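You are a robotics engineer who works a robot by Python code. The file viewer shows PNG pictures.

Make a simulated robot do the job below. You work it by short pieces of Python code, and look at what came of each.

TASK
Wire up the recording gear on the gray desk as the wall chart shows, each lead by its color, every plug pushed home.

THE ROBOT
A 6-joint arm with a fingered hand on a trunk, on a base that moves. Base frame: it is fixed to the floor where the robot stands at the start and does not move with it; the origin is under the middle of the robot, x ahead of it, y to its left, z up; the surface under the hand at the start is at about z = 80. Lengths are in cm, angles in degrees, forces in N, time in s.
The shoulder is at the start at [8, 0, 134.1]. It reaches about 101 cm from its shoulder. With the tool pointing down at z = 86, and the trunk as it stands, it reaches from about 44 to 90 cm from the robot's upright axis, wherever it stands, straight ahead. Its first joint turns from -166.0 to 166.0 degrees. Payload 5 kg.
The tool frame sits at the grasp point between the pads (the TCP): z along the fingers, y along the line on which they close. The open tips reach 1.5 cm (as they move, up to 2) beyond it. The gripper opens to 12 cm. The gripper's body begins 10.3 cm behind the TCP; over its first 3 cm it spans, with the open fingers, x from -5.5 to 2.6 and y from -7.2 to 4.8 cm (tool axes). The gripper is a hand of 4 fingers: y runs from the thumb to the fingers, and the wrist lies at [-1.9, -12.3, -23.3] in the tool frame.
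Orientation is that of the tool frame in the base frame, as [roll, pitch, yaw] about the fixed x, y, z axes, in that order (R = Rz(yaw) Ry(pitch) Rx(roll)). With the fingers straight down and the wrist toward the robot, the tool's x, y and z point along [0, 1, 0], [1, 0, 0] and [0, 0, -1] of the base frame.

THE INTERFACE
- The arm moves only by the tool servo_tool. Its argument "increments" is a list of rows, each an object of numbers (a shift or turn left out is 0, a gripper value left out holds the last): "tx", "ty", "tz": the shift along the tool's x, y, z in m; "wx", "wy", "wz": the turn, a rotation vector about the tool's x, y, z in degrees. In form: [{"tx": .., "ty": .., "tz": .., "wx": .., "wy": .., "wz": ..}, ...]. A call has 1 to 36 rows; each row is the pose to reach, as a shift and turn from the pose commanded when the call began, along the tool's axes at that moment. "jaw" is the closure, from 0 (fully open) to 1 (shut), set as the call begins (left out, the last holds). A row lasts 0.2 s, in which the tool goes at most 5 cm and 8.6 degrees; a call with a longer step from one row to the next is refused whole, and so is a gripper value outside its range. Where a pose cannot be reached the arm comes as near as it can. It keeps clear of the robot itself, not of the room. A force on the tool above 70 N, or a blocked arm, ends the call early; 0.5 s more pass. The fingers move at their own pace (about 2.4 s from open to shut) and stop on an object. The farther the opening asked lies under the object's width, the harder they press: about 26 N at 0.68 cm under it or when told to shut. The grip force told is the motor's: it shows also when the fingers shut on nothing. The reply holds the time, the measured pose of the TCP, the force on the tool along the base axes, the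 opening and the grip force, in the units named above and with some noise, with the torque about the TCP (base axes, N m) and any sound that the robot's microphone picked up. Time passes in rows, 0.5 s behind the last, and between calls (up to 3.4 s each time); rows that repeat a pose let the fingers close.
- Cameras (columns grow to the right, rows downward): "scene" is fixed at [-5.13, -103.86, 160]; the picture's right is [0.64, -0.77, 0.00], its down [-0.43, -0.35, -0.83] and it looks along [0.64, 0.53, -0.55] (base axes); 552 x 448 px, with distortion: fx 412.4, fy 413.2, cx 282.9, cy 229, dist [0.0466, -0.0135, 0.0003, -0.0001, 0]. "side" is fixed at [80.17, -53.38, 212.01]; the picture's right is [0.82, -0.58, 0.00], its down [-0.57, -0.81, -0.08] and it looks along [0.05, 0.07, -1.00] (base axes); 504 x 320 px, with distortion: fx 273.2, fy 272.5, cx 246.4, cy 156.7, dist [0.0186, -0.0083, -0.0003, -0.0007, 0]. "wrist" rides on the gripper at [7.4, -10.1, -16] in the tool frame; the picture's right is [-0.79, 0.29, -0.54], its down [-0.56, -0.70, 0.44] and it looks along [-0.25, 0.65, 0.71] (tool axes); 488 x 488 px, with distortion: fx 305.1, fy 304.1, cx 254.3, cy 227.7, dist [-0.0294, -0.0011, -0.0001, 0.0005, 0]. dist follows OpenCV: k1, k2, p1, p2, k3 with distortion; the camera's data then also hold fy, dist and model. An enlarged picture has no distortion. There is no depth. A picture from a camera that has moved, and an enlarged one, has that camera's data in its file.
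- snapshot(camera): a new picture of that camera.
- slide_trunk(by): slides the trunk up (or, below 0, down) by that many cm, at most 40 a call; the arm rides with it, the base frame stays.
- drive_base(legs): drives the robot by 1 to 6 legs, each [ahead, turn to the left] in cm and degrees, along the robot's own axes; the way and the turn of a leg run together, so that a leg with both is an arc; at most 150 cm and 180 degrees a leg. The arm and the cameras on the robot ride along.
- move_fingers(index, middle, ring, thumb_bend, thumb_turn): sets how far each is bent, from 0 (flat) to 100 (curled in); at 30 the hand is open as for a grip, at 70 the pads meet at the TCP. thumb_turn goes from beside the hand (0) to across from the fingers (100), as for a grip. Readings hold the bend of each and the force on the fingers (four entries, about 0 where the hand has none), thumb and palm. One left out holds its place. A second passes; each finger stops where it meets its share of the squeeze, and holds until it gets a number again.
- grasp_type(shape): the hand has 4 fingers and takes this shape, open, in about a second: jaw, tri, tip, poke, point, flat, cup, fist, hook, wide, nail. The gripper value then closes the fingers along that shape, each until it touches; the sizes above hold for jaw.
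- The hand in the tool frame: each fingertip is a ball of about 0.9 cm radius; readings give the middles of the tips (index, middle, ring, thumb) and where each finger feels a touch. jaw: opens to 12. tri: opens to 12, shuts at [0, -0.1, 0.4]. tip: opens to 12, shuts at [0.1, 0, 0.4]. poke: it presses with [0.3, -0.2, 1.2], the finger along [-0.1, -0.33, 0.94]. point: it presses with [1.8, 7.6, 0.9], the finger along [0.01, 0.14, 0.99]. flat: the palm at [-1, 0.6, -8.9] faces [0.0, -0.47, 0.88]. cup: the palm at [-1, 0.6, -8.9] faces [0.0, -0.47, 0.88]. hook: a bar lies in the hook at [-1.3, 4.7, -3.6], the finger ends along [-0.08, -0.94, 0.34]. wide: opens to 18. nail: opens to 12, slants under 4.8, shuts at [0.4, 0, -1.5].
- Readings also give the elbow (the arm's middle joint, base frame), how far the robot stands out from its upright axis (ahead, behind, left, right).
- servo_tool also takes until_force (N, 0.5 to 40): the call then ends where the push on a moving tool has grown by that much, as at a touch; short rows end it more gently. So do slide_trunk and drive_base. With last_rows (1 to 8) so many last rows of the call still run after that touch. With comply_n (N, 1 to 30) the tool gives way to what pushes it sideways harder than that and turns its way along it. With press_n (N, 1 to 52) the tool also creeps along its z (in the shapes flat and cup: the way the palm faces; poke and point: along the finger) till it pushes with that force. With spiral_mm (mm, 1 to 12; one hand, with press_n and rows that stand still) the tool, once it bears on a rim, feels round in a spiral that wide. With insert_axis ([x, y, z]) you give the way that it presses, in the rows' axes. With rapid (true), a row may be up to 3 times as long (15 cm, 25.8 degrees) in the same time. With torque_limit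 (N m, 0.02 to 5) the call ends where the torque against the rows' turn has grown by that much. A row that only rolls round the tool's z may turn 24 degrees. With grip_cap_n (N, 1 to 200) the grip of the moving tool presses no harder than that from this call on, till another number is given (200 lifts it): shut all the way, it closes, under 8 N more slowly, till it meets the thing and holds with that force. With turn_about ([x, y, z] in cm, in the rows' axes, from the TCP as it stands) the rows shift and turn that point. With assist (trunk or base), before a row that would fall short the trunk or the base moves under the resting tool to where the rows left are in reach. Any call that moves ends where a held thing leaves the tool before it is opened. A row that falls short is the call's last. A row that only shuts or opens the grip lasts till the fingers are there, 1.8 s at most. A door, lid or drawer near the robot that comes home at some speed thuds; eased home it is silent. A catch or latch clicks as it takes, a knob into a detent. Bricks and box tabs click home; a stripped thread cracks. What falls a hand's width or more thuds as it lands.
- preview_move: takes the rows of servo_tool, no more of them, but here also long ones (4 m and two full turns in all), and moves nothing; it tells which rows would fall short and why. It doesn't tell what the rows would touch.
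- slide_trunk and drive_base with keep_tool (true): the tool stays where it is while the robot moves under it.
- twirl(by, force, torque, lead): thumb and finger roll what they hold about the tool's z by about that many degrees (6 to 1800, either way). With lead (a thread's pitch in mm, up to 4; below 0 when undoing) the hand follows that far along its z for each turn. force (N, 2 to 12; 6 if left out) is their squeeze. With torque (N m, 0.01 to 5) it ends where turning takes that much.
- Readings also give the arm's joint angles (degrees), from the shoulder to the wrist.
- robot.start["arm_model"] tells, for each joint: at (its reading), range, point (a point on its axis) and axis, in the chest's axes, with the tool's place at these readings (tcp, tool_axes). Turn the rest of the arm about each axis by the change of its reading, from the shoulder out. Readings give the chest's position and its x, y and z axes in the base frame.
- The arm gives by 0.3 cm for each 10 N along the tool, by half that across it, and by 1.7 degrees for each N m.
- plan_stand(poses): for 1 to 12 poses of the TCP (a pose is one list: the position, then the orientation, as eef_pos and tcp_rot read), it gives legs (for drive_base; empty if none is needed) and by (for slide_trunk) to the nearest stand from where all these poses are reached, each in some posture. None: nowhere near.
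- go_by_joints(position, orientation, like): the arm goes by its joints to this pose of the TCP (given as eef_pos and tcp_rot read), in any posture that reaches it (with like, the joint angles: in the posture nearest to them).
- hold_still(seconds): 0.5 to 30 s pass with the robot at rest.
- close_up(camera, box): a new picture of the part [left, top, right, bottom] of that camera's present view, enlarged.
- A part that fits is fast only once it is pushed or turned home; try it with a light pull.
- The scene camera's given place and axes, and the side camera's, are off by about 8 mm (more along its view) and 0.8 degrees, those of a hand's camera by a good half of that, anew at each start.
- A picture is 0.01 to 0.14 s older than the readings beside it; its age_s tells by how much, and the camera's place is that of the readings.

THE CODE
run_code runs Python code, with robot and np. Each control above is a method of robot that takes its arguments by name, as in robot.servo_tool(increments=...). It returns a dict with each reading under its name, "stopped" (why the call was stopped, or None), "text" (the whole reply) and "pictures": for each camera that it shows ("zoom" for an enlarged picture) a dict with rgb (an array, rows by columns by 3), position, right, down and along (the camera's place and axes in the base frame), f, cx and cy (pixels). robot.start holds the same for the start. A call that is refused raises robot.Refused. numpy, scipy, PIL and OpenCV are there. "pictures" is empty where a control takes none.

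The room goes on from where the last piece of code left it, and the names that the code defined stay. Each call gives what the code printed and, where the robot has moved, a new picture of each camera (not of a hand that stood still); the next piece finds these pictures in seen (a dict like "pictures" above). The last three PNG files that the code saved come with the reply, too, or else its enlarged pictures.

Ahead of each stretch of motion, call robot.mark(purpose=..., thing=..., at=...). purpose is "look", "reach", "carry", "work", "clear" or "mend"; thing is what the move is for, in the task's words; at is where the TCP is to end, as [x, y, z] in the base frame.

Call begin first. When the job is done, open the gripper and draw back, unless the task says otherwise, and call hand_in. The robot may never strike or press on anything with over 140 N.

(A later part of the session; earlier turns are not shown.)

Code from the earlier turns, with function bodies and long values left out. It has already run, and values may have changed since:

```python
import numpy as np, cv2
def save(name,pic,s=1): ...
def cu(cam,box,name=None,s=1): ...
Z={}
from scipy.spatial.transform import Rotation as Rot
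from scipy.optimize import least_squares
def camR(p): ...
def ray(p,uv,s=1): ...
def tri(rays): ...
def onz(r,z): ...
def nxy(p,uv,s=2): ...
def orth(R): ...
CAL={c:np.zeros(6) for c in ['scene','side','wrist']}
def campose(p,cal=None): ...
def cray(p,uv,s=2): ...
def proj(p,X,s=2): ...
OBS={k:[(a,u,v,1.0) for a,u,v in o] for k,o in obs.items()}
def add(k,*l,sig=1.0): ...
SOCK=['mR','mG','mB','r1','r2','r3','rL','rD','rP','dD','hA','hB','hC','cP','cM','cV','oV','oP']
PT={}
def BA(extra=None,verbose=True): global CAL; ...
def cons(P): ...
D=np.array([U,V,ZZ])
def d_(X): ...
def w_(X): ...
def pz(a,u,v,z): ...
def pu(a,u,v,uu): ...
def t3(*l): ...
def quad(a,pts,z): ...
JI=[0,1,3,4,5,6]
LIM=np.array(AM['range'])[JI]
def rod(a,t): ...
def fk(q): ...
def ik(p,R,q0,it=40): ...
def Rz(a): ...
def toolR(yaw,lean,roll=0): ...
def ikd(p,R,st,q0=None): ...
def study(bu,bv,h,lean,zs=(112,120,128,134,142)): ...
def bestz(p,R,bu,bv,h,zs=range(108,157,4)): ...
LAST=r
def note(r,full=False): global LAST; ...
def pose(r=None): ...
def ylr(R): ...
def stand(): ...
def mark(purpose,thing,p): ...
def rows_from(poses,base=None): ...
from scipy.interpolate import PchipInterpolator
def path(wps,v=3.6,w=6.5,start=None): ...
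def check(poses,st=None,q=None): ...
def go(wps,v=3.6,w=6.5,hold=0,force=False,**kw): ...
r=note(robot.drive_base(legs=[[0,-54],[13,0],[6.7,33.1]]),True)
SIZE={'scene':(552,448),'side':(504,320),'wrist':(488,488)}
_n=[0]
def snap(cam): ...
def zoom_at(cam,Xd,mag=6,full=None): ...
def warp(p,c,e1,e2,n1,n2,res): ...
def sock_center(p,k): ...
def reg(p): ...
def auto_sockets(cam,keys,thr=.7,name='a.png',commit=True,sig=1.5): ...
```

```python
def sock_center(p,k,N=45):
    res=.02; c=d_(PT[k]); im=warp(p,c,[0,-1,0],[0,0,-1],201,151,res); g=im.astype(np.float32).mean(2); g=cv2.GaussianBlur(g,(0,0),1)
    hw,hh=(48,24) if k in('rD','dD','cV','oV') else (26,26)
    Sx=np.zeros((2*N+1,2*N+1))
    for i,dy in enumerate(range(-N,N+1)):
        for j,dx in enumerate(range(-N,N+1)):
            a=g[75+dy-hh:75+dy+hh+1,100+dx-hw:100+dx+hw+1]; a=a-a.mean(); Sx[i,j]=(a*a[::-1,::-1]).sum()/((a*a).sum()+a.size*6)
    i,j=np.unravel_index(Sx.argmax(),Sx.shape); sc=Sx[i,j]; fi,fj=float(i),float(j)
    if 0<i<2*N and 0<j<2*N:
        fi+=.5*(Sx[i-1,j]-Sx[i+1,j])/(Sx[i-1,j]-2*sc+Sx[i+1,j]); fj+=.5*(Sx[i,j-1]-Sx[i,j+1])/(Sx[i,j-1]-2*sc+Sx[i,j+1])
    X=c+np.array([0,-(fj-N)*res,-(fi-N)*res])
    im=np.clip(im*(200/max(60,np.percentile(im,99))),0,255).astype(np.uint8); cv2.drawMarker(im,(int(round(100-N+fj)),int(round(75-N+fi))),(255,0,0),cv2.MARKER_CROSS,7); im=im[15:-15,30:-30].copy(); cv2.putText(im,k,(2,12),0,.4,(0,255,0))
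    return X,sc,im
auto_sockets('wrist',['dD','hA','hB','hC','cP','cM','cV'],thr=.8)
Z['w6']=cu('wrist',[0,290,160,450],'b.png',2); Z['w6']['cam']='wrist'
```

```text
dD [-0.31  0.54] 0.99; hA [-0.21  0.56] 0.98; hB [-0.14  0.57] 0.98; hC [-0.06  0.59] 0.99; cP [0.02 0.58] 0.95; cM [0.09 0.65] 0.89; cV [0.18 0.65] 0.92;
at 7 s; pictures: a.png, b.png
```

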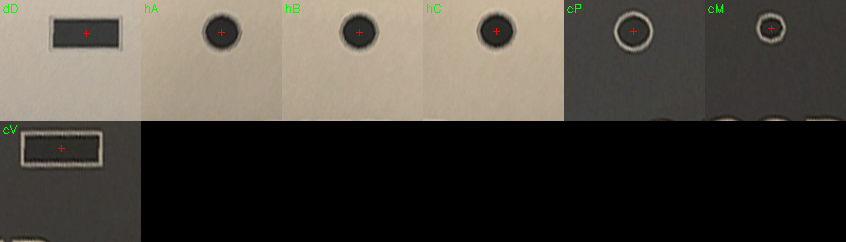

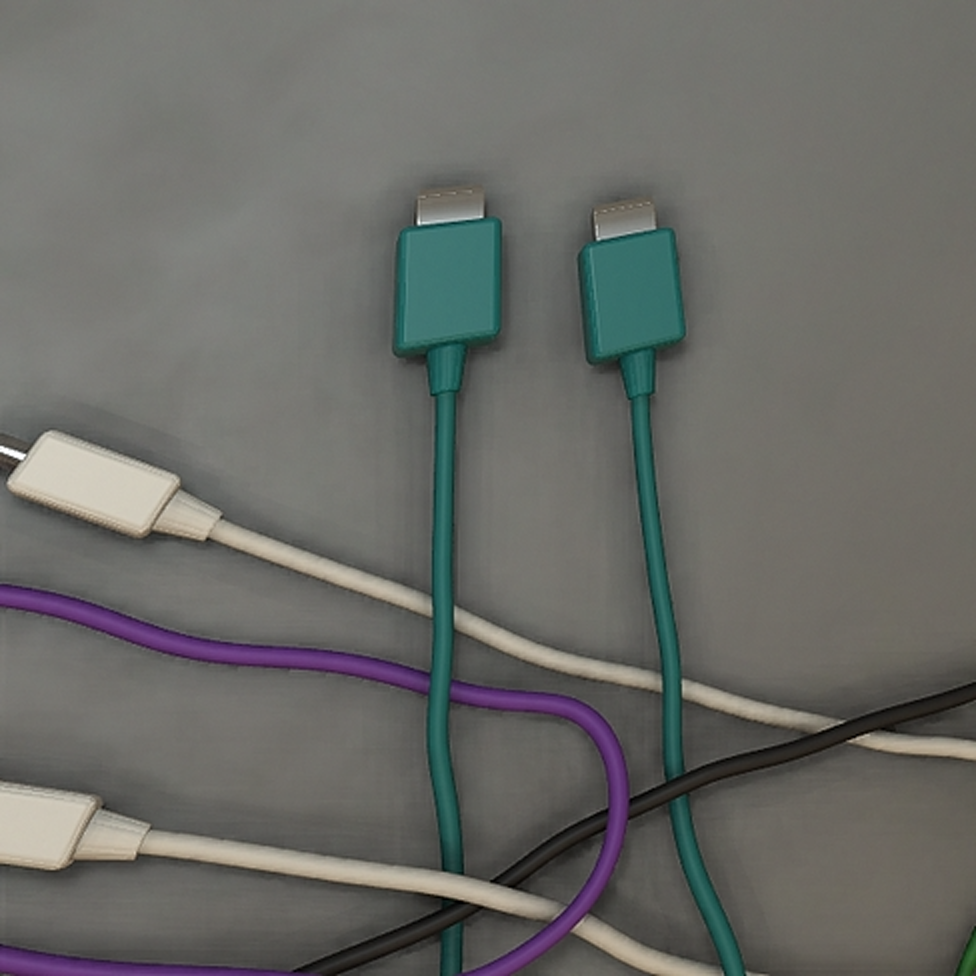

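```python
add('te1top',('w6',451,282),sig=2);add('te2top',('w6',635,292),sig=2);add('wh1top',('w6',95,481),sig=2)
from scipy.sparse import lil_matrix
def BA(extra=None,verbose=True,sp=.03,sr=.05):
    global CAL
    names=list(OBS); cams=['scene','side','wrist']
    for k in names:
        if k not in PT: PT[k]=tri([cray(Z[a],(u,v)) for a,u,v,_ in OBS[k]])[0]
    O=[(i,a,nxy(Z[a],(u,v)),s/(2*Z[a]['f'])) for i,k in enumerate(names) for a,u,v,s in OBS[k]]
    key=lambda a:(Z[a]['cam'],)+tuple(np.round(Z[a]['position'],2))
    views=sorted({key(o[1]) for o in O}); rep={key(o[1]):Z[o[1]] for o in O}
    vi=np.array([views.index(key(o[1])) for o in O]); ii=np.array([o[0] for o in O]); xy=np.array([o[2] for o in O]); sg=np.array([o[3] for o in O])
    R0=np.array([orth(camR(rep[v])) for v in views]); o0=np.array([rep[v]['position'] for v in views],float); ci=np.array([cams.index(v[0]) for v in views]); wv=np.where(ci==2)[0]; nw=len(wv)
    def f(x):
        cal=x[:18].reshape(3,6); nz=x[18:18+6*nw].reshape(-1,6); P=x[18+6*nw:].reshape(-1,3)
        c=cal[ci].copy(); c[wv]+=nz
        RR=Rot.from_rotvec(np.radians(c[:,3:])).as_matrix()@R0; oo=o0+np.einsum('nji,nj->ni',R0,c[:,:3])
        Y=np.einsum('nij,nj->ni',RR[vi],P[ii]-oo[vi])
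        res=[((Y[:,:2]/Y[:,2:]-xy)/sg[:,None]).ravel(),(cal/(np.array([[1],[1],[.55]])*np.array([.6,.6,1.,.5,.5,.5]))).ravel(),(nz/[sp,sp,sp,sr,sr,sr]).ravel()]
        if extra: res.append(extra(dict(zip(names,P))))
        return np.concatenate(res)
    x0=np.concatenate([CAL[c] for c in cams]+[np.zeros(6*nw)]+[PT[k] for k in names])
    s=least_squares(f,x0,loss='soft_l1',f_scale=2)
    CAL={c:s.x[6*j:6*j+6] for j,c in enumerate(cams)}
    for k,X in zip(names,s.x[18+6*nw:].reshape(-1,3)): PT[k]=X
    r=f(s.x)[:2*len(O)].reshape(-1,2); sd=np.sqrt(np.diag(np.linalg.inv(s.jac.T@s.jac)))
    if verbose:
        print(CAL,'rms',np.sqrt((r**2).mean()).round(2),'sd wrist',sd[12:18],'sd hA',sd[18+6*nw+3*names.index('hA'):][:3],'nz',np.abs(s.x[18:18+6*nw].reshape(-1,6)).max(0))
        for o,e in zip(O,r):
            if np.abs(e).max()>3: print('big',names[o[0]],o[1],e)
        for k in ['mR','r1','hA','oP','or1top','or2top','c4']: print(k,d_(PT[k]),end='; ')
        print()
BA(cons)
print('chk',toolR(0,25)@[0,0,.4])
tgt=(84,11,90,-5,25,0)
ps=path([(79,-15,103,40,15,0),tgt]); check(ps)
print(robot.preview_move(increments=rows_from(ps))['text'])
```

```text
{'scene': array([ 0.03, -0.18, -0.47, -0.29,  0.67,  0.88]), 'side': array([0.2 , 0.12, 0.14, 0.28, 0.06, 0.25]), 'wrist': array([0.51, 0.35, 0.12, 0.05, 0.27, 0.28])} rms 0.37 sd wrist [0.29 0.28 0.32 0.16 0.15 0.14] sd hA [0.42 0.36 0.37] nz [0.   0.01 0.02 0.03 0.   0.02]
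mR [93.36 38.19 83.22]; r1 [93.48 13.06 83.25]; hA [ 93.7  -24.7   83.24]; oP [ 93.91 -66.74  83.26]; or1top [88.06 13.83 80.88]; or2top [87.57  8.88 80.88]; c4 [108.8  -72.02  79.75]; 
chk [ 0.17  0.   -0.36]
n 20 margin -2 [  34.   38.  115.   15. -117.   -0.] err 0.01 maxdq 11 elbow z 97 end [ -34.   33.   77.  -47. -111.  120.]
would fall short: row 3, 4, 5, 6, 7 (row 3: joint 5 at its end (1 is at the shoulder); short by 3.7 cm and 5.0 degrees; another posture of the arm reaches the last pose; with assist the robot looks for a place from which the rows are in reach)
fingertips at the last pose, as now bent (base frame): [[79.8, -25.5, 89.4], [79.6, -17.8, 94.3], [77.6, -16.4, 94.3], [85.6, -13.4, 89.6]]
at 7 s; pictures: scene, wrist, side
```

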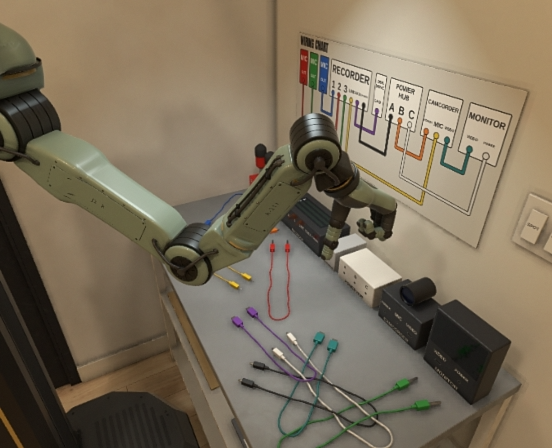

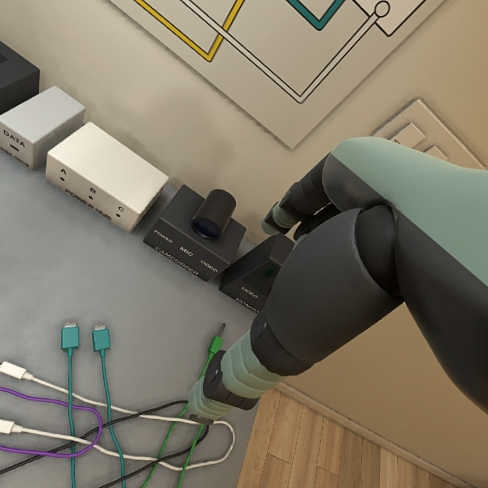

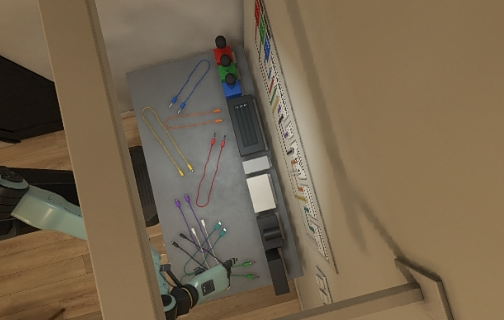

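```python
mark('reach','orange lead, first plug',[84.5,9,89])
wps=[(78,-40,103,78,8,0),(80,-15,95,35,20,0),(84.5,9,89,-6,25,0)]
r=go(wps,jaw=.74); print(r['fingertips'])
auto_sockets('wrist',['mG','mB','r1','r2','r3','rL','rD','rP'],commit=False)
```

```text
n 21 margin 1 [  47.   51.   93.   29. -114.  -27.] err 0.01 maxdq 10 elbow z 95 end [ -32.   32.   77.  -46. -110.  120.]
t11.5 p[84.63  8.99 88.9 ] ylr[-6.2 25.1 -0.5] F[-0.5  0.1  0.5] T[ 0.01 -0.01 -0.02] w2.96 g0.0 ff[0.0, 0.0, 0.0] 
    joints allow a turn about the tool's z of: [10.0, -240.0]
[[0.13, 2.44, 0.56], [-1.07, -0.33, -5.46], [-3.32, -0.86, -6.6], [0.01, -2.44, 0.32]]
mB [-0.46  0.9 ] 0.26; r1 [0.3 0.9] 0.40; r2 [ 0.14 -0.9 ] 0.93; r3 [ 0.  -0.9] 0.95; rL [-0.05 -0.84] 0.88; rD [-0.12 -0.81] 0.89; rP [-0.09 -0.78] 0.87;
at 12 s; pictures: scene, wrist, side, a.png
```

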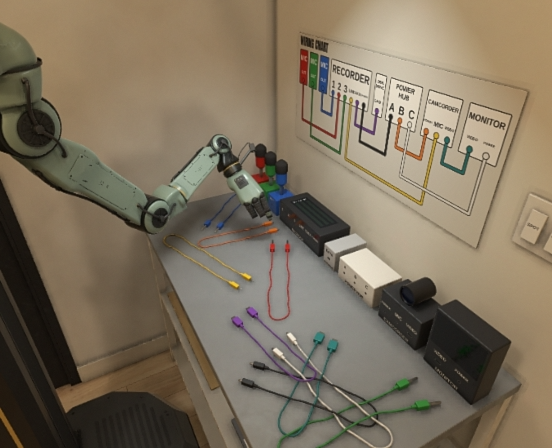

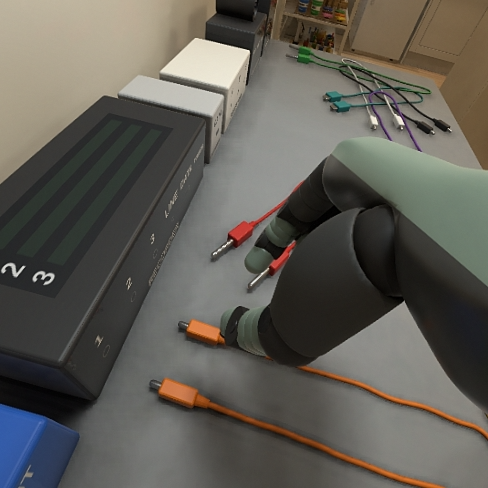

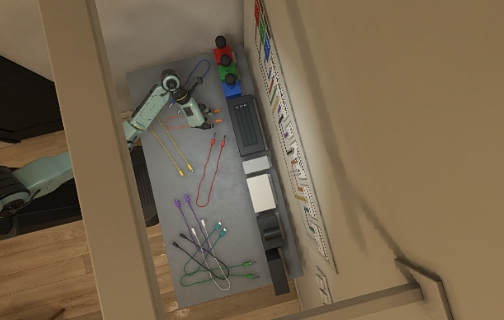

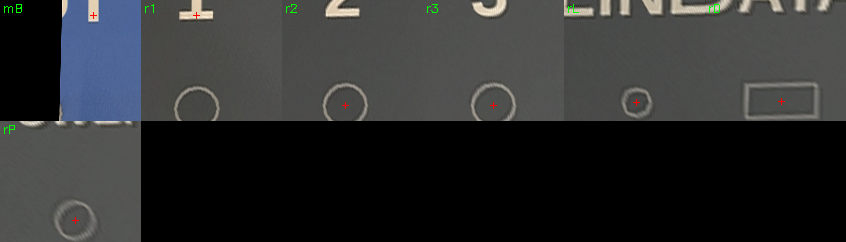

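```python
def auto_sockets(cam,keys,thr=.8,name='a.png',commit=True,sig=1.5,off=(0,0,0)):
    full=snap(cam); ims=[]
    for k in keys:
        P0=PT[k].copy(); PT[k]=P0+w_(off); p=zoom_at(cam,d_(PT[k]),6,full)
        if p is not None: X,sc,im=sock_center(p,k,30)
        PT[k]=P0
        if p is None: continue
        ims.append(im); print(k,(X-d_(PT[k]))[1:].round(2),'%.2f'%sc,end='; ')
        if sc>thr and commit:
            uv=proj(p,w_(X))[0]; q={a:b for a,b in p.items() if a!='rgb'}; add(k,(reg(q),uv[0],uv[1]),sig=sig)
    print()
    while len(ims)%6: ims.append(np.zeros_like(ims[0]))
    save(name,np.vstack([np.hstack(ims[i:i+6]) for i in range(0,len(ims),6)]))
auto_sockets('wrist',['r1','r2','r3','rL','rD','rP'],off=(0,0,-.9))
Z['w7']=cu('wrist',[135,205,305,425],'b.png',2); Z['w7']['cam']='wrist'
Z['w8']=cu('wrist',[280,20,460,160],'c.png',2); Z['w8']['cam']='wrist'
```

```text
r1 [ 0.29 -0.98] 0.91; r2 [ 0.15 -0.89] 0.86; r3 [ 0.   -0.89] 0.91; rL [-0.06 -0.86] 0.91; rD [-0.11 -0.8 ] 0.89; rP [-0.09 -0.78] 0.87;
at 12 s; pictures: a.png, b.png, c.png
```

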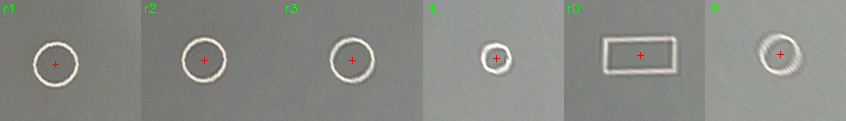

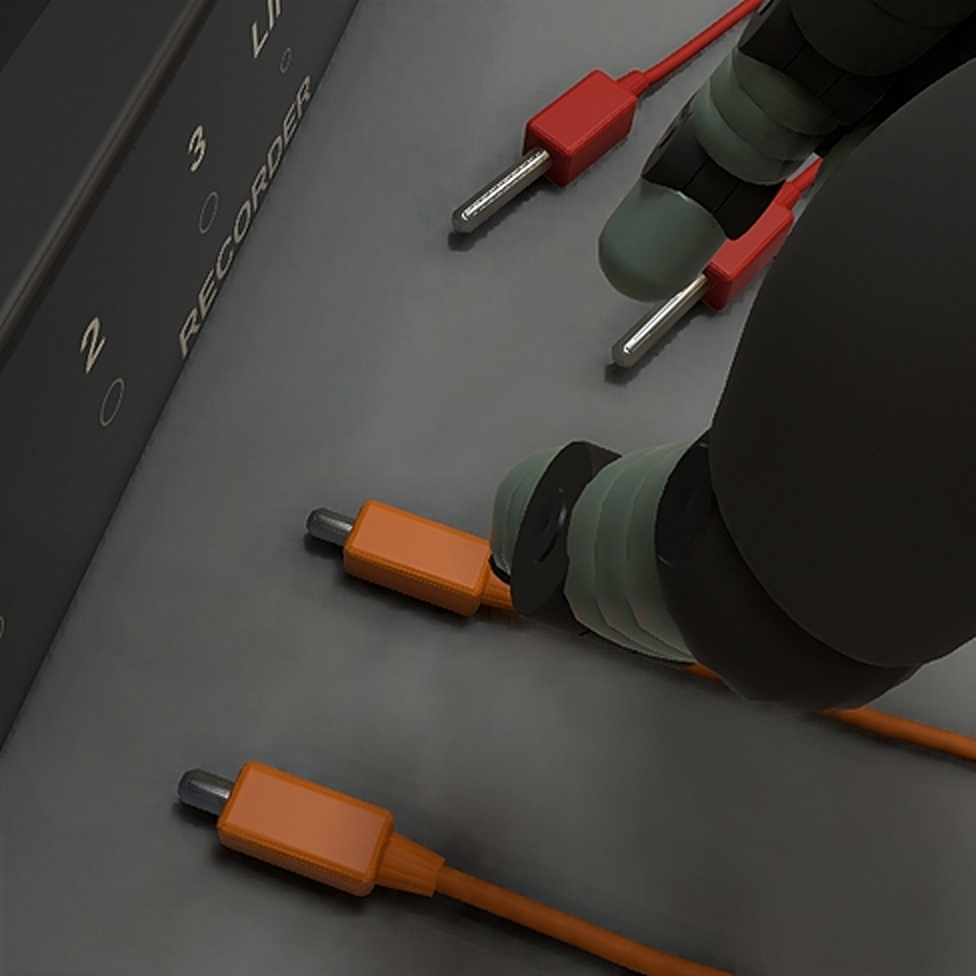

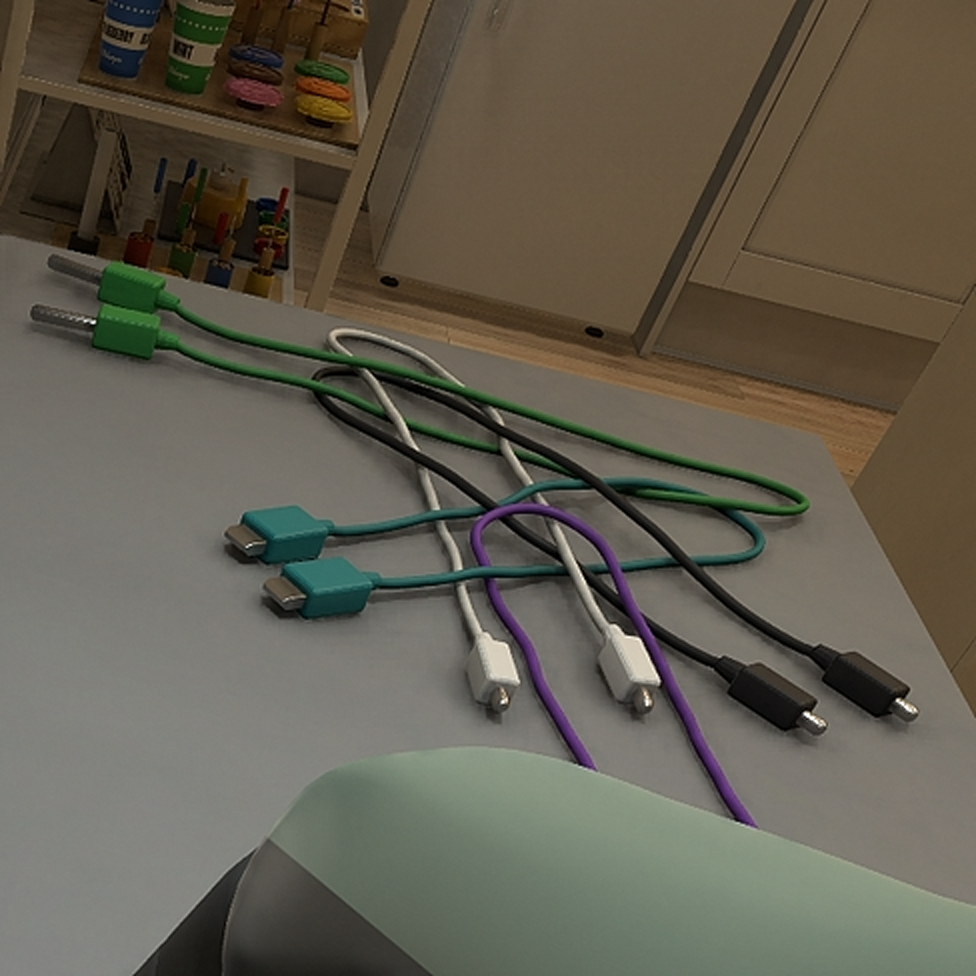

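```python
add('or1top',('w7',308,818),sig=4);add('or2top',('w7',420,547),sig=4);add('red2top',('w7',582,112),sig=4)
add('red2tip',('w7',455,226),sig=8);add('red1tip',('w7',617,361),sig=8);add('or1tip',('w7',178,785),sig=8);add('or2tip',('w7',306,520),sig=8)
for k,q in dict(te1top=(326,573),te2top=(284,520),wh1top=(496,657),wh2top=(632,657),bk1top=(772,684),bk2top=(866,672),gr1top=(127,318),gr2top=(134,275)).items(): add(k,('w8',)+q,sig=3)
add('c3',('w8',818,435),('t3',218,602),sig=2.5)
def cons(P):
    r=[]
    z=np.array([P[k][2] for k in SOCK]); r+=list((z-z.mean())/.03)
    S=np.array([P[k][:2] for k in SOCK])@D[:2,:2].T; c=np.polyfit(S[:,1],S[:,0],1); r+=list((S[:,0]-np.polyval(c,S[:,1]))/.05)
    for a,b in [('red1top','red2top'),('red1top','gr1top'),('gr1top','gr2top'),('bl1top','red1top'),('bl1top','bl2top'),('or1top','or2top'),('or1top','wh1top'),('wh1top','wh2top'),('bk1top','wh1top'),('bk1top','bk2top'),('c3','c4')]:
        r.append((P[a][2]-P[b][2])/.04)
    r.append((P['c4'][2]-80)/.5)
    return np.array(r)
BA(cons)
for k in ['ye1top','pu1top','te1top','red1top','c3']: print(k,d_(PT[k]),end='; ')
print(); print(pz('w7',218,822,d_(PT['or1top'])[2]),pz('w7',373,877,d_(PT['or1top'])[2]),pz('w7',343,550,d_(PT['or1top'])[2]),pz('w7',471,597,d_(PT['or1top'])[2]))
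print(quad('w7',[(247,761),(396,811),(373,877),(218,822)],d_(PT['or1top'])[2]))
save('a.png',np.zeros((8,8,3),np.uint8))
```

```text
{'scene': array([ 0.17, -0.14, -0.56, -0.35,  0.8 ,  1.04]), 'side': array([ 0.04, -0.02, -0.19,  0.17, -0.  ,  0.45]), 'wrist': array([ 0.17,  0.34, -0.  , -0.21,  0.09,  0.34])} rms 0.4 sd wrist [0.13 0.15 0.25 0.08 0.08 0.09] sd hA [0.06 0.09 0.31] nz [0.01 0.01 0.03 0.04 0.08 0.1 ]
mR [93.25 38.73 83.12]; r1 [93.48 13.54 83.12]; hA [ 93.82 -24.38  83.12]; oP [ 94.17 -66.55  83.13]; or1top [88.03 14.29 80.71]; or2top [87.57  9.33 80.71]; c4 [109.16 -71.79  79.61]; 
ye1top [69.06 -9.46 80.47]; pu1top [ 64.26 -23.67  80.49]; te1top [ 75.31 -39.92  80.81]; red1top [82.56  0.26 80.94]; c3 [ 49.3  -72.09  79.61]; 
[89.41 14.7  80.71] [86.66 14.9  80.71] [88.98  9.78 80.71] [86.37 10.04 80.71]
[2.71 1.03 2.76 1.  ]
at 12 s; pictures: a.png
```

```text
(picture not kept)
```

```python
ZD=79.6
MID=np.array([.07,0,.44])
def tcp_for(m,yaw,lean,roll): return tuple(np.array(m)-toolR(yaw,lean,roll)@MID)+(yaw,lean,roll)
def tips(r=None):
    r=r or LAST; p,R=pose(r); f=np.array(r['fingertips']); return p+R@f[0],p+R@f[3]
def dirv(a): return np.array([np.cos(np.radians(a)),np.sin(np.radians(a)),0])
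def line(d,step,**kw):
    p,R=pose(); d=np.array(d,float); n=max(1,int(np.ceil(np.linalg.norm(d)/step)))
    hold=kw.pop('hold',0); ps=[(p+d*(i+1)/n,R) for i in range(n)]; ps+=[ps[-1]]*hold
    return note(robot.servo_tool(increments=rows_from(ps),**kw))
c=np.array([87.57,9.33,0])-.25*dirv(-5.7)
mark('reach','orange lead, first plug',[c[0],c[1],80.9])
go([tcp_for([c[0]-.3,c[1],84],-5.7,25,-2),tcp_for([c[0],c[1],ZD+.92+.7],-5.7,25,-2)],v=2.5)
r=line([0,0,-1.3],.12,until_force=2); print(tips())
p=zoom_at('wrist',[c[0]+.7,c[1],80.5],4); save('a.png',p,2)
```

```text
n 6 margin 6 [ -32.   33.   75.  -47. -109.  121.] err 0.01 maxdq 5 elbow z 102 end [-31.  36.  58. -45. -99. 130.]
t13.0 p[86.87  9.57 81.55] ylr[-5.7 25.2 -1.4] F[-0.1 -0.5  3.8] T[ 0.08 -0.    0.03] w3.00 g0.0 ff[0.0, 0.0, 3.7] 
    touch: [-, -, -, [-0.72, -2.7, 1.41]]
    joints allow a turn about the tool's z of: [50.0, -290.0]
t14.0 p[86.85  9.57 81.57] ylr[-5.6 25.  -1.4] F[ 0.5 -0.8  2.5] T[ 0.08 -0.01  0.01] w2.98 g0.0 ff[0.0, 0.1, 2.4] STOP:stopped in row 2: the force on the tool changed by as much as was asked; the commanded pose now lies on the row's line, as far along as the tool got
    touch: [-, -, -, [-0.68, -2.71, 1.35]]
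    joints allow a turn about the tool's z of: [50.0, -290.0]
    stopped in row 2: the force on the tool changed by as much as was asked; the commanded pose now lies on the row's line, as far along as the tool got
(array([86.96,  7.09, 81.18]), array([87.25, 12.23, 81.15]))
at 14 s; pictures: scene, wrist, side, a.png
```

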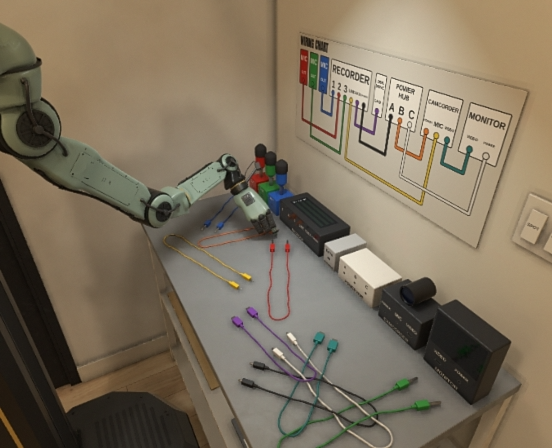

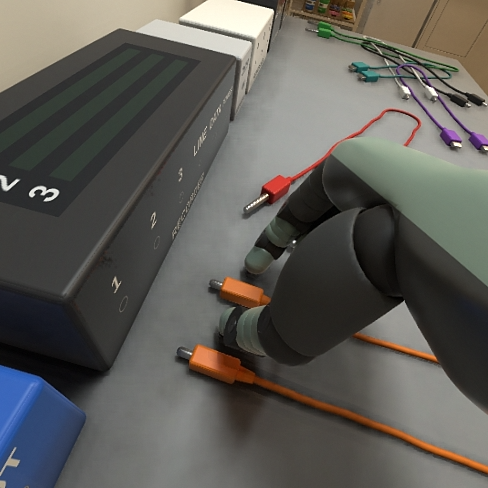

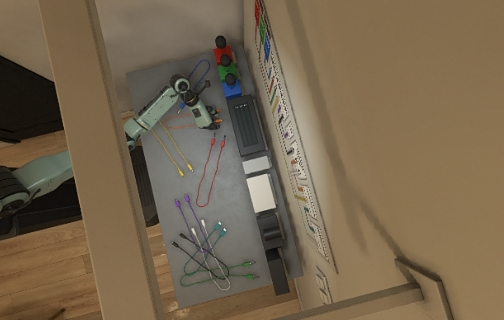

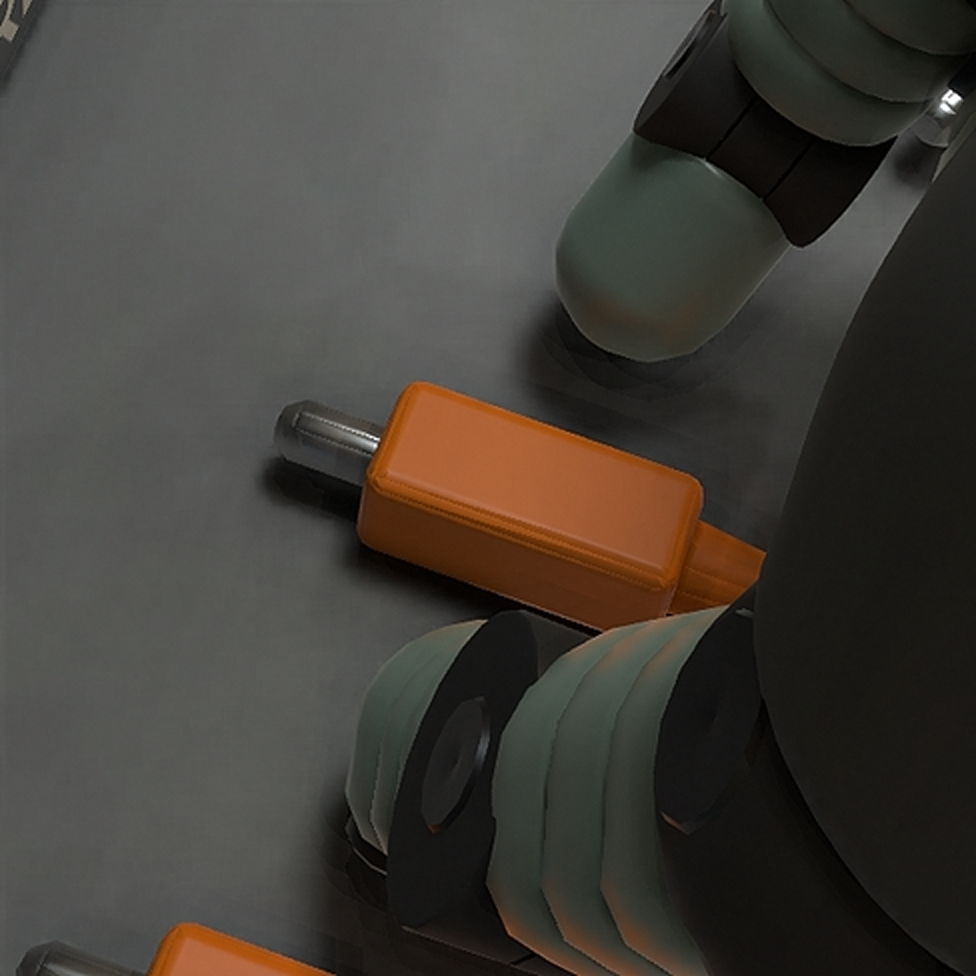

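```python
print(LAST['fingertips'],LAST['bend'])
_c=cons
def cons(P):
    r=_c(P); r[-1]=(P['c4'][2]-79.97)/.04; return r
PZ=p
auto_sockets('wrist',['r1','r2','r3','rL'],name='b.png')
BA(cons); ZD=79.97
import itertools
from scipy.ndimage import map_coordinates
from scipy.spatial import ConvexHull
COL={'or':(.62,.28,.10),'red':(.74,.13,.13),'bl':(.13,.27,.60),'gr':(.2,.6,.2),'ye':(.52,.41,.07),'pu':(.38,.17,.45),'te':(.14,.44,.42)}
def cmap(p,col):
    im=cv2.GaussianBlur(p['rgb'].astype(np.float32),(0,0),.8); ch=(im+2)/(im+2).sum(2,keepdims=True)
    if col in COL:
        g=np.array([.34,.335,.325]); e=np.array(COL[col])-g; return np.clip((ch-g)@e/(e@e),0,1)
    L=im.mean(2)
    return np.clip((L-105)/50,0,1) if col=='wh' else np.clip((85-L)/40,0,1)
SPH=np.array([[np.cos(a)*np.cos(b),np.sin(a)*np.cos(b),np.sin(b)] for a in np.arange(0,6.28,.5236) for b in(-1.05,-.52,0,.52,1.05)]+[[0,0,1],[0,0,-1]])
CORN=np.array(list(itertools.product([-1,1],repeat=3)))
def boxpts(dim,rr=.12): return ((CORN*(np.array(dim)/2-rr))[:,None]+rr*SPH[None]).reshape(-1,3)
def plugR(yaw,pitch=0,roll=0): return Rot.from_euler('ZYX',[yaw,-pitch,roll],degrees=True).as_matrix()
def edges(p,M,c,R,dim,rng):
    B=boxpts(dim); uv=proj(p,(c+B@R.T)@D,1); h=ConvexHull(uv).vertices; out=[]; sc=p['f']/np.linalg.norm(w_(c)-p['position'])
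    for a,b in zip(h,np.roll(h,-1)):
        e=uv[b]-uv[a]; L=np.linalg.norm(e)
        if L<.25*sc: continue
        n=np.array([e[1],-e[0]])/L; k=max(2,int(L/(.1*sc)))
        for t in (np.arange(k)+.5)/k:
            q=uv[a]+t*e; s=np.linspace(-rng,rng,61)*sc; v=map_coordinates(M,[q[1]+s*n[1],q[0]+s*n[0]],order=1,mode='nearest')
            hi,lo=v[:12].mean(),v[-12:].mean()
            if hi-lo<.3: continue
            th=(hi+lo)/2; j=np.where((v[:-1]>=th)&(v[1:]<th))[0]
            if len(j)==0: continue
            j=j[np.argmin(np.abs(s[j]))]; ss=s[j]+(s[1]-s[0])*(v[j]-th)/(v[j]-v[j+1]); out.append((a,b,t,n,q+ss*n,sc))
    return out
def fitbox(pics,col,x0,unpack,prior,rngs=(.5,.35,.25,.15,.12),mask=None):
    x=np.array(x0,float); Ms=[cmap(p,col) for p in pics]
    for rng in rngs:
        c,R,dim=unpack(x); E=[[e for e in edges(p,M,c,R,dim,max(rng,5*np.linalg.norm(w_(c)-p['position'])/p['f'])) if not(mask and mask(p,e[4]))] for p,M in zip(pics,Ms)]
        def f(x):
            c,R,dim=unpack(x); B=boxpts(dim); r=[]
            for p,es in zip(pics,E):
                uv=proj(p,(c+B@R.T)@D,1); sg=.02 if p['cam']=='wrist' else .06
                r+=[((uv[a]*(1-t)+uv[b]*t-q)@n)/sc/sg for a,b,t,n,q,sc in es]
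            return np.r_[r,prior(x)]
        s=least_squares(f,x,loss='cauchy',f_scale=max(1,rng/.1)); x=s.x
    return x,E
PIN={'or':(.95,.55,.55),'wh':(.95,.55,.55),'bk':(.95,.55,.55),'red':(3,.635,.635),'bl':(3,.635,.635),'gr':(3,.635,.635),'ye':(1.5,.35,.35),'pu':(1.2,1.2,.45),'te':(.9,1.4,.45)}
def overlay(p,c,R,dim,col,es=(),half=3.2,size=420):
    s=2; im=cv2.resize(p['rgb'],None,fx=s,fy=s,interpolation=cv2.INTER_CUBIC); im=np.clip(255*(im/255.)**.75,0,255).astype(np.uint8)
    cc=proj(p,w_(c+R[:,0]*PIN[col][0]*.4),s)[0]; sc=s*p['f']/np.linalg.norm(w_(c)-p['position']); k=size/(2*half*sc)
    A=np.array([[k,0,size/2-k*cc[0]],[0,k,size/2-k*cc[1]]]); im=cv2.warpAffine(im,A,(size,size),flags=cv2.INTER_AREA)
    P=lambda X:(proj(p,np.atleast_2d(X)@D,s)*k+A[:,2])
    uv=P(c+boxpts(dim)@R.T); cv2.polylines(im,[(uv[ConvexHull(uv).vertices]*16).round().astype(np.int32)],True,(0,255,255),1,cv2.LINE_AA,4)
    ax=P(np.array([c+R[:,0]*dim[0]/2,c+R[:,0]*(dim[0]/2+PIN[col][0])]))
    for q in ax: cv2.drawMarker(im,tuple(q.round().astype(int).tolist()),(255,0,255),cv2.MARKER_CROSS,9)
    for e in es: q=((e[4]+.5)*s-.5)*k+A[:,2]; cv2.circle(im,tuple(q.round().astype(int).tolist()),1,(255,255,255),-1)
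    return im
pics=[PZ,Z['w7']]
un=lambda x:(np.array([x[0],x[1],ZD+x[5]/2]),plugR(x[2]),x[3:6])
x,E=fitbox(pics,'or',[87.57,9.33,-5.7,2.8,1.2,1.2],un,lambda x:[]); print(x)
x1,E1=fitbox([Z['w7']],'or',[88.03,14.29,-4.5,2.8,1.2,1.2],un,lambda x:[]); print(x1)
save('a.png',np.hstack([overlay(pics[0],*un(x),'or',E[0]),overlay(pics[1],*un(x),'or',E[1]),overlay(pics[1],*un(x1),'or',E1[0])]))
```

```text
[[0.13, 2.44, 0.56], [-1.07, -0.33, -5.46], [-3.32, -0.86, -6.6], [-0.02, -2.7, 0.38]] [59.0, 93.0, 95.0, 60.0, 100.0]
r1 [0.06 0.22] 0.94; r2 [0.11 0.21] 0.84; r3 [0.15 0.18] 0.86; rL [0.21 0.2 ] 0.86; 
{'scene': array([ 0.13, -0.38, -0.67, -0.36,  0.81,  1.07]), 'side': array([-0.02, -0.04, -0.45,  0.15, -0.01,  0.47]), 'wrist': array([ 0.29,  0.22, -0.25, -0.25,  0.1 ,  0.35])} rms 0.4 sd wrist [0.1  0.08 0.13 0.07 0.08 0.08] sd hA [0.06 0.05 0.13] nz [0.02 0.02 0.03 0.03 0.07 0.12]
mR [93.2  38.77 83.44]; r1 [93.43 13.57 83.45]; hA [ 93.78 -24.33  83.45]; oP [ 94.15 -66.48  83.45]; or1top [87.98 14.33 81.03]; or2top [87.52  9.37 81.04]; c4 [109.11 -71.72  79.96]; 
[87.51  9.44 -4.82  2.8   1.26  1.15]
[87.85 14.56 -4.91  2.68  1.12  2.05]
at 14 s; pictures: b.png, a.png
```

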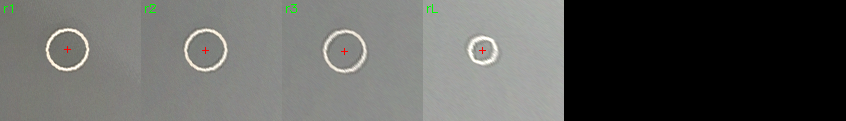

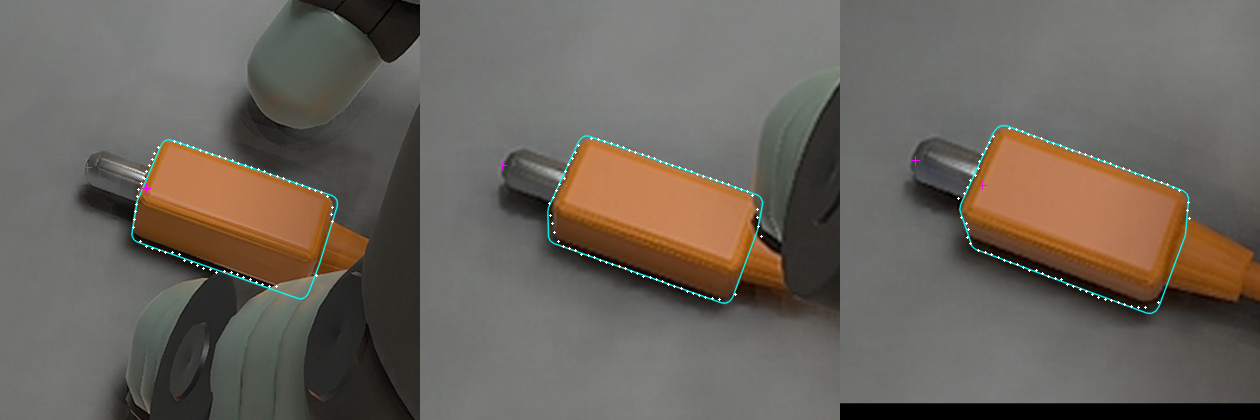

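```python
def cmap(p,col):
    im=cv2.GaussianBlur(p['rgb'].astype(np.float32),(0,0),.8)
    if col in COL:
        e=np.array(COL[col])-1/3; g=np.array([.345,.335,.32]); e=e-(e@g)/(g@g)*g; m=im@e/np.linalg.norm(e)
        return np.clip(m/max(8,.6*np.percentile(m,99.7)),0,1)
    L=im.mean(2)
    return np.clip((L-105)/50,0,1) if col=='wh' else np.clip((85-L)/40,0,1)
def still(n=1,**kw): return note(robot.servo_tool(increments=[dict(tx=0.)]*n,**kw))
mark('reach','orange lead, first plug',pose()[0])
r=still(3,jaw=1,grip_cap_n=15); print(r['fingertips'],r['bend'],tips())
p=zoom_at('wrist',[88,9.4,80.5],4); q=zoom_at('scene',[87.5,9.4,81],6)
save('a.png',np.hstack([p['rgb'],cv2.resize(q['rgb'],(601,488))]))
```

```text
t16.1 p[86.89  9.58 81.54] ylr[-5.7 25.  -1.5] F[ 0.1 -0.3  1. ] T[ 0.02 -0.02  0.01] w0.64 g6.8 ff[6.3, 0.0, 7.3] 
    mean force: [0.08, 0.39, 1.85]
    touch: [[0.3, 0.34, 0.48], -, -, [0.07, -0.96, 0.64]]
    joints allow a turn about the tool's z of: [50.0, -290.0]
[[0.28, 1.03, 0.48], [-1.07, -0.43, -6.66], [-3.3, -0.67, -7.5], [0.02, -1.57, 0.33]] [68.0, 99.0, 100.0, 66.0, 100.0] (array([87.24,  8.5 , 81.25]), array([87.2 , 11.12, 81.21]))
at 16 s; pictures: scene, wrist, side, a.png
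```

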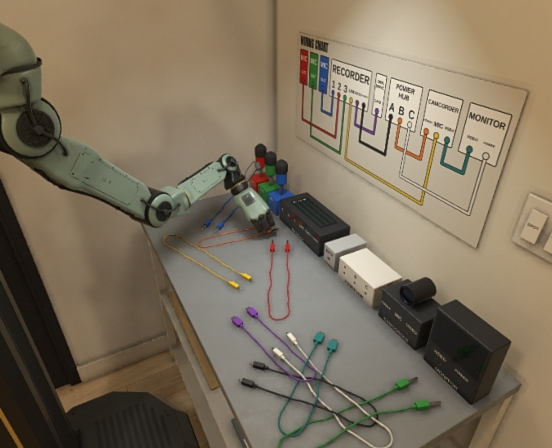

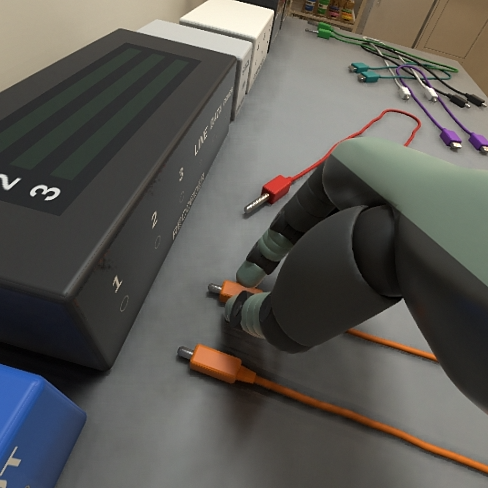

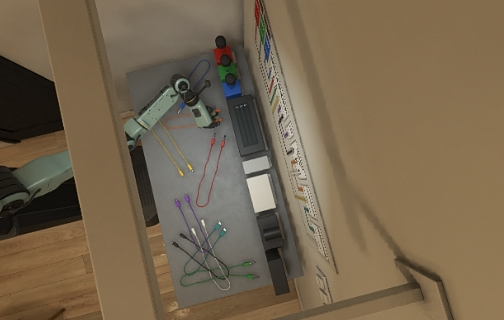

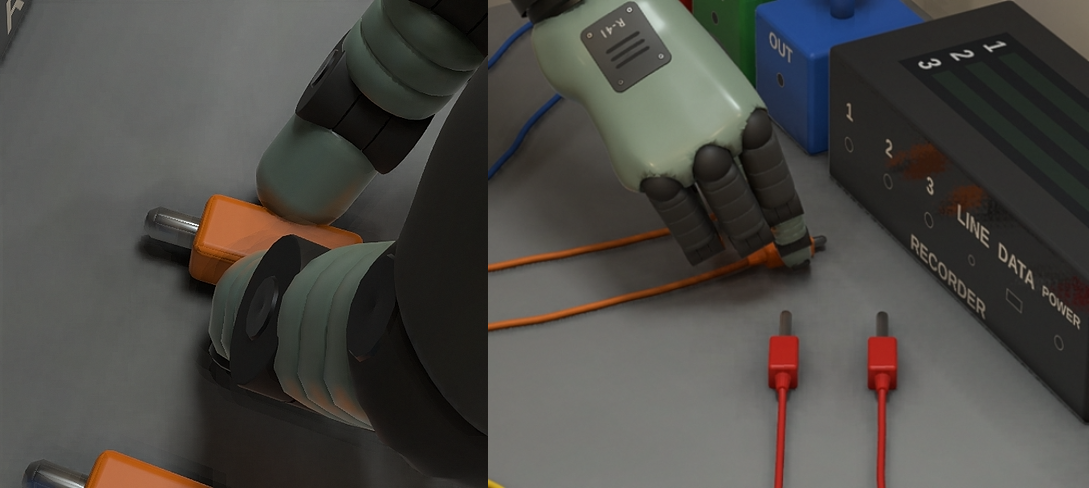

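```python
DIM={'or':(2.8,1.15,1.15),'wh':(2.8,1.15,1.15),'bk':(2.8,1.15,1.15),'red':(2.8,1.4,1.4),'bl':(2.8,1.4,1.4),'gr':(2.8,1.4,1.4),'ye':(2.8,1.05,.95),'pu':(2.8,1.75,.95),'te':(2.8,2.0,1.2)}
mark('carry','orange lead, first plug',pose()[0]+[-1,0,3])
r=line([-.8,0,2.8],.7,hold=1); print(r['fingertips'],r['bend'],tips())
m=sum(tips())/2
p=zoom_at('wrist',m+[.7,0,-.5],4); q=zoom_at('scene',m,6); t=zoom_at('side',m,6)
save('a.png',np.hstack([p['rgb'],cv2.resize(q['rgb'][100:350,130:440],(605,488),interpolation=cv2.INTER_CUBIC)]))
```

```text
t17.6 p[86.26  9.59 84.45] ylr[-5.6 25.  -1.5] F[-0.3  1.   0.3] T[ 0.01 -0.03  0.01] w0.63 g6.4 ff[6.2, 0.0, 6.1] 
    touch: [[0.28, 0.28, 0.48], -, -, [0.04, -0.79, 0.51]]
    joints allow a turn about the tool's z of: [50.0, -290.0]
[[0.28, 1.03, 0.48], [-1.08, -0.33, -7.02], [-3.22, -0.52, -7.79], [0.02, -1.57, 0.33]] [68.0, 100.0, 100.0, 66.0, 100.0] (array([86.61,  8.51, 84.16]), array([86.57, 11.13, 84.12]))
at 18 s; pictures: scene, wrist, side, a.png
```

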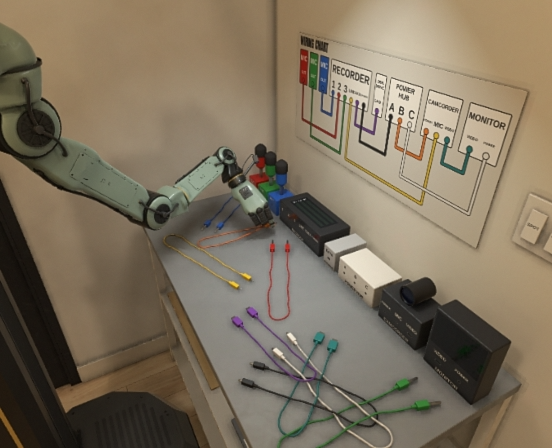

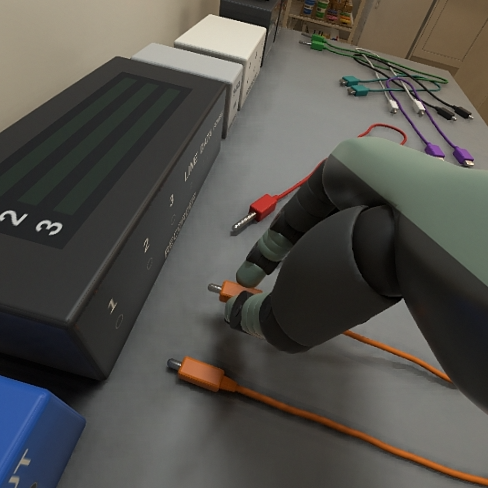

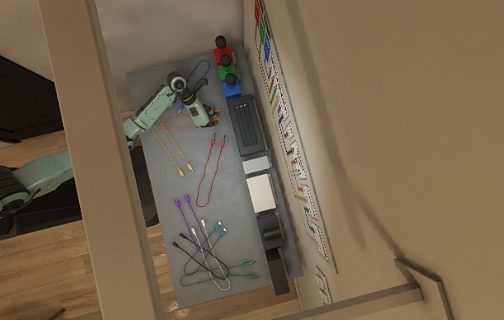

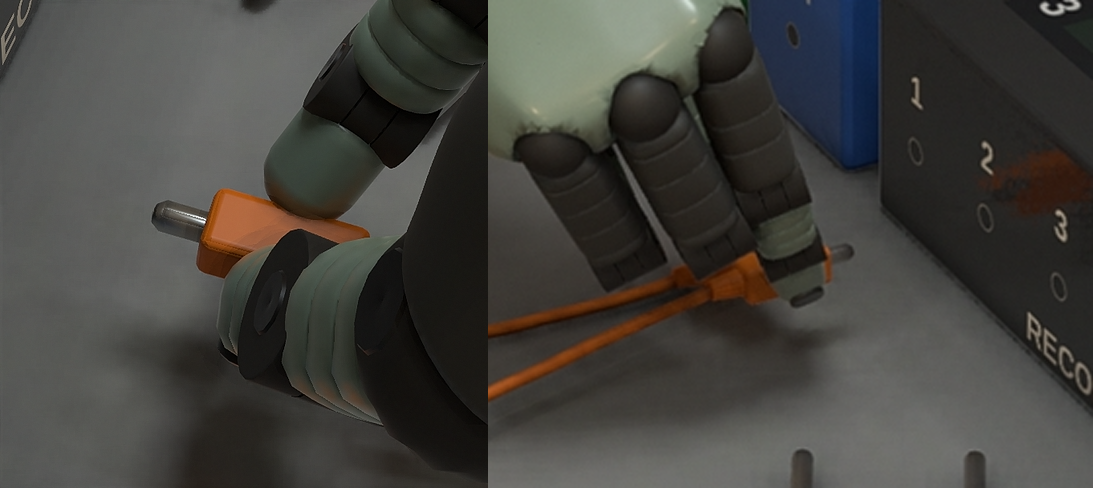

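```python
def fingermask(r=None):
    r=r or LAST; P,R=pose(r); f=np.array(r['fingertips']); S=[]
    for t in np.linspace(0,1,5):
        S.append((P+R@(f[3]+t*np.array([-.1,-1.5,-1.8])),.95+.35*t)); S.append((P+R@(f[0]+t*np.array([.1,1.2,-1.9])),.93+.25*t))
    S+=[(P+R@(f[3]+np.array([0,-2.2,-3.5])),1.3),(P+R@(f[3]+np.array([0,-2.6,-6])),1.5)]
    cache={}
    def m(p,q):
        if id(p) not in cache: cache[id(p)]=(proj(p,np.array([s[0] for s in S])@D,1),np.array([s[1]*p['f']/((w_(s[0])-p['position'])@p['along']) for s in S]))
        c,rr=cache[id(p)]; return (np.linalg.norm(c-q,axis=1)<rr*1.03).any()
    return m
def inhand(col,x0=None,cams=('wrist','scene','side'),name='a.png',sgn=1,show=True,free=1.):
    "x: along, across, up (cm) from the pads' middle; yaw, pitch, roll against the nominal plug frame"
    P,R=pose(); a,b=tips(); m=(a+b)/2; Rn=R@HN; dim=DIM[col]
    un=lambda x:(m+Rn@x[:3],Rn@plugR(*x[3:]),dim)
    x0=np.array([.3,0,-.6,0,0,0]) if x0 is None else np.array(x0,float)
    pr=lambda x:np.r_[(x[0]-x0[0])/1,x[1]/.08,(x[2]-x0[2])/.5,x[3]/(8*free),(x[4]-x0[4])/(8*free),x[5]/(5*free)]
    pics=[zoom_at(c,m+Rn@[.9,0,-.5],4 if c=='wrist' else 6) for c in cams]
    mk=fingermask(); x,E=fitbox(pics[:1],col,x0,un,pr,mask=mk); c,Rp,_=un(x)
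    tip=c+Rp[:,0]*(dim[0]/2+PIN[col][0]); e=Rot.from_matrix(Rp).as_euler('ZYX',degrees=True)*[1,-1,1]
    print('inhand',x.round(2),'n',len(E[0]),'tip',tip.round(2),'ypr',e.round(1))
    if show: save(name,np.hstack([overlay(p,c,Rp,dim,col,E[0] if i==0 else (),size=380) for i,p in enumerate(pics)]))
    global HELD; HELD=dict(col=col,c=R.T@(c-P),R=R.T@Rp,x=x,pics=pics); return x
HN=toolR(0,25,-1.5).T
x=inhand('or')
```

```text
inhand [ 0.01 -0.02 -0.45  3.56 -0.76 -2.53] n 26 tip [88.95  9.71 83.66] ypr [-2.  -0.8 -2.6]
at 18 s; pictures: a.png
```

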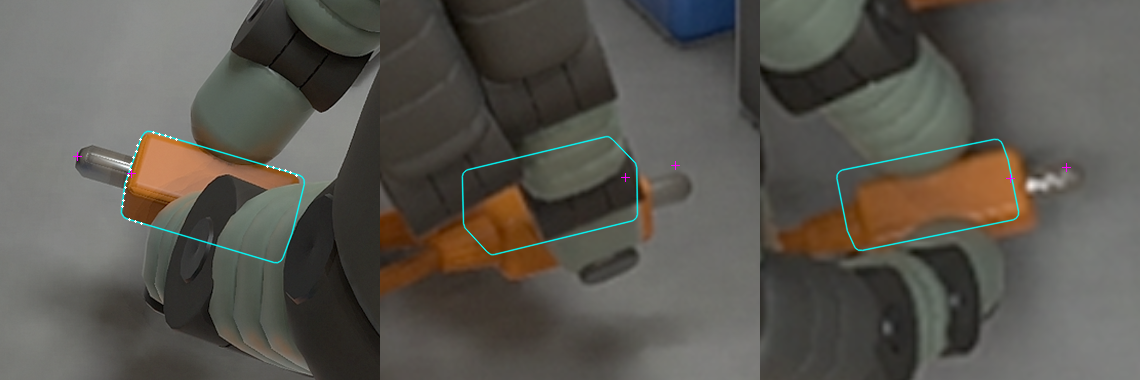

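```python
s0=robot.start; R0=Rot.from_euler('xyz',s0['tcp_rot'],degrees=True).as_matrix(); w0=s0['pictures']['wrist']
CO=R0.T@(np.array(w0['position'])-s0['eef_pos']); CR=R0.T@orth(camR(w0)).T; print(CO,CR.T)
def tool_from_cam(p):
    R=orth(camR(p)).T@CR.T; return D@(np.array(p['position'])-R@CO),D@R
for p in [Z['w6'],Z['w7'],PZ,LAST['pictures']['wrist'],HELD['pics'][0],snap('wrist'),seen['wrist']]:
    P,R=tool_from_cam(p); print(P,ylr(R),p['age_s'])
print(pose()[0],ylr(pose()[1]))
save('a.png',np.zeros((8,8,3),np.uint8))
```

```text
[  7.38 -10.16 -16.11] [[-0.79  0.29 -0.54]
 [-0.56 -0.7   0.44]
 [-0.25  0.65  0.71]]
Traceback (most recent call last):
  File "code26", line 6, in <module>
    for p in [Z['w6'],Z['w7'],PZ,LAST['pictures']['wrist'],HELD['pics'][0],snap('wrist'),seen['wrist']]:
                                 ~~~~~~~~~~~~~~~~^^^^^^^^^
KeyError: 'wrist'
at 18 s; pictures: none, as the robot has not moved
```

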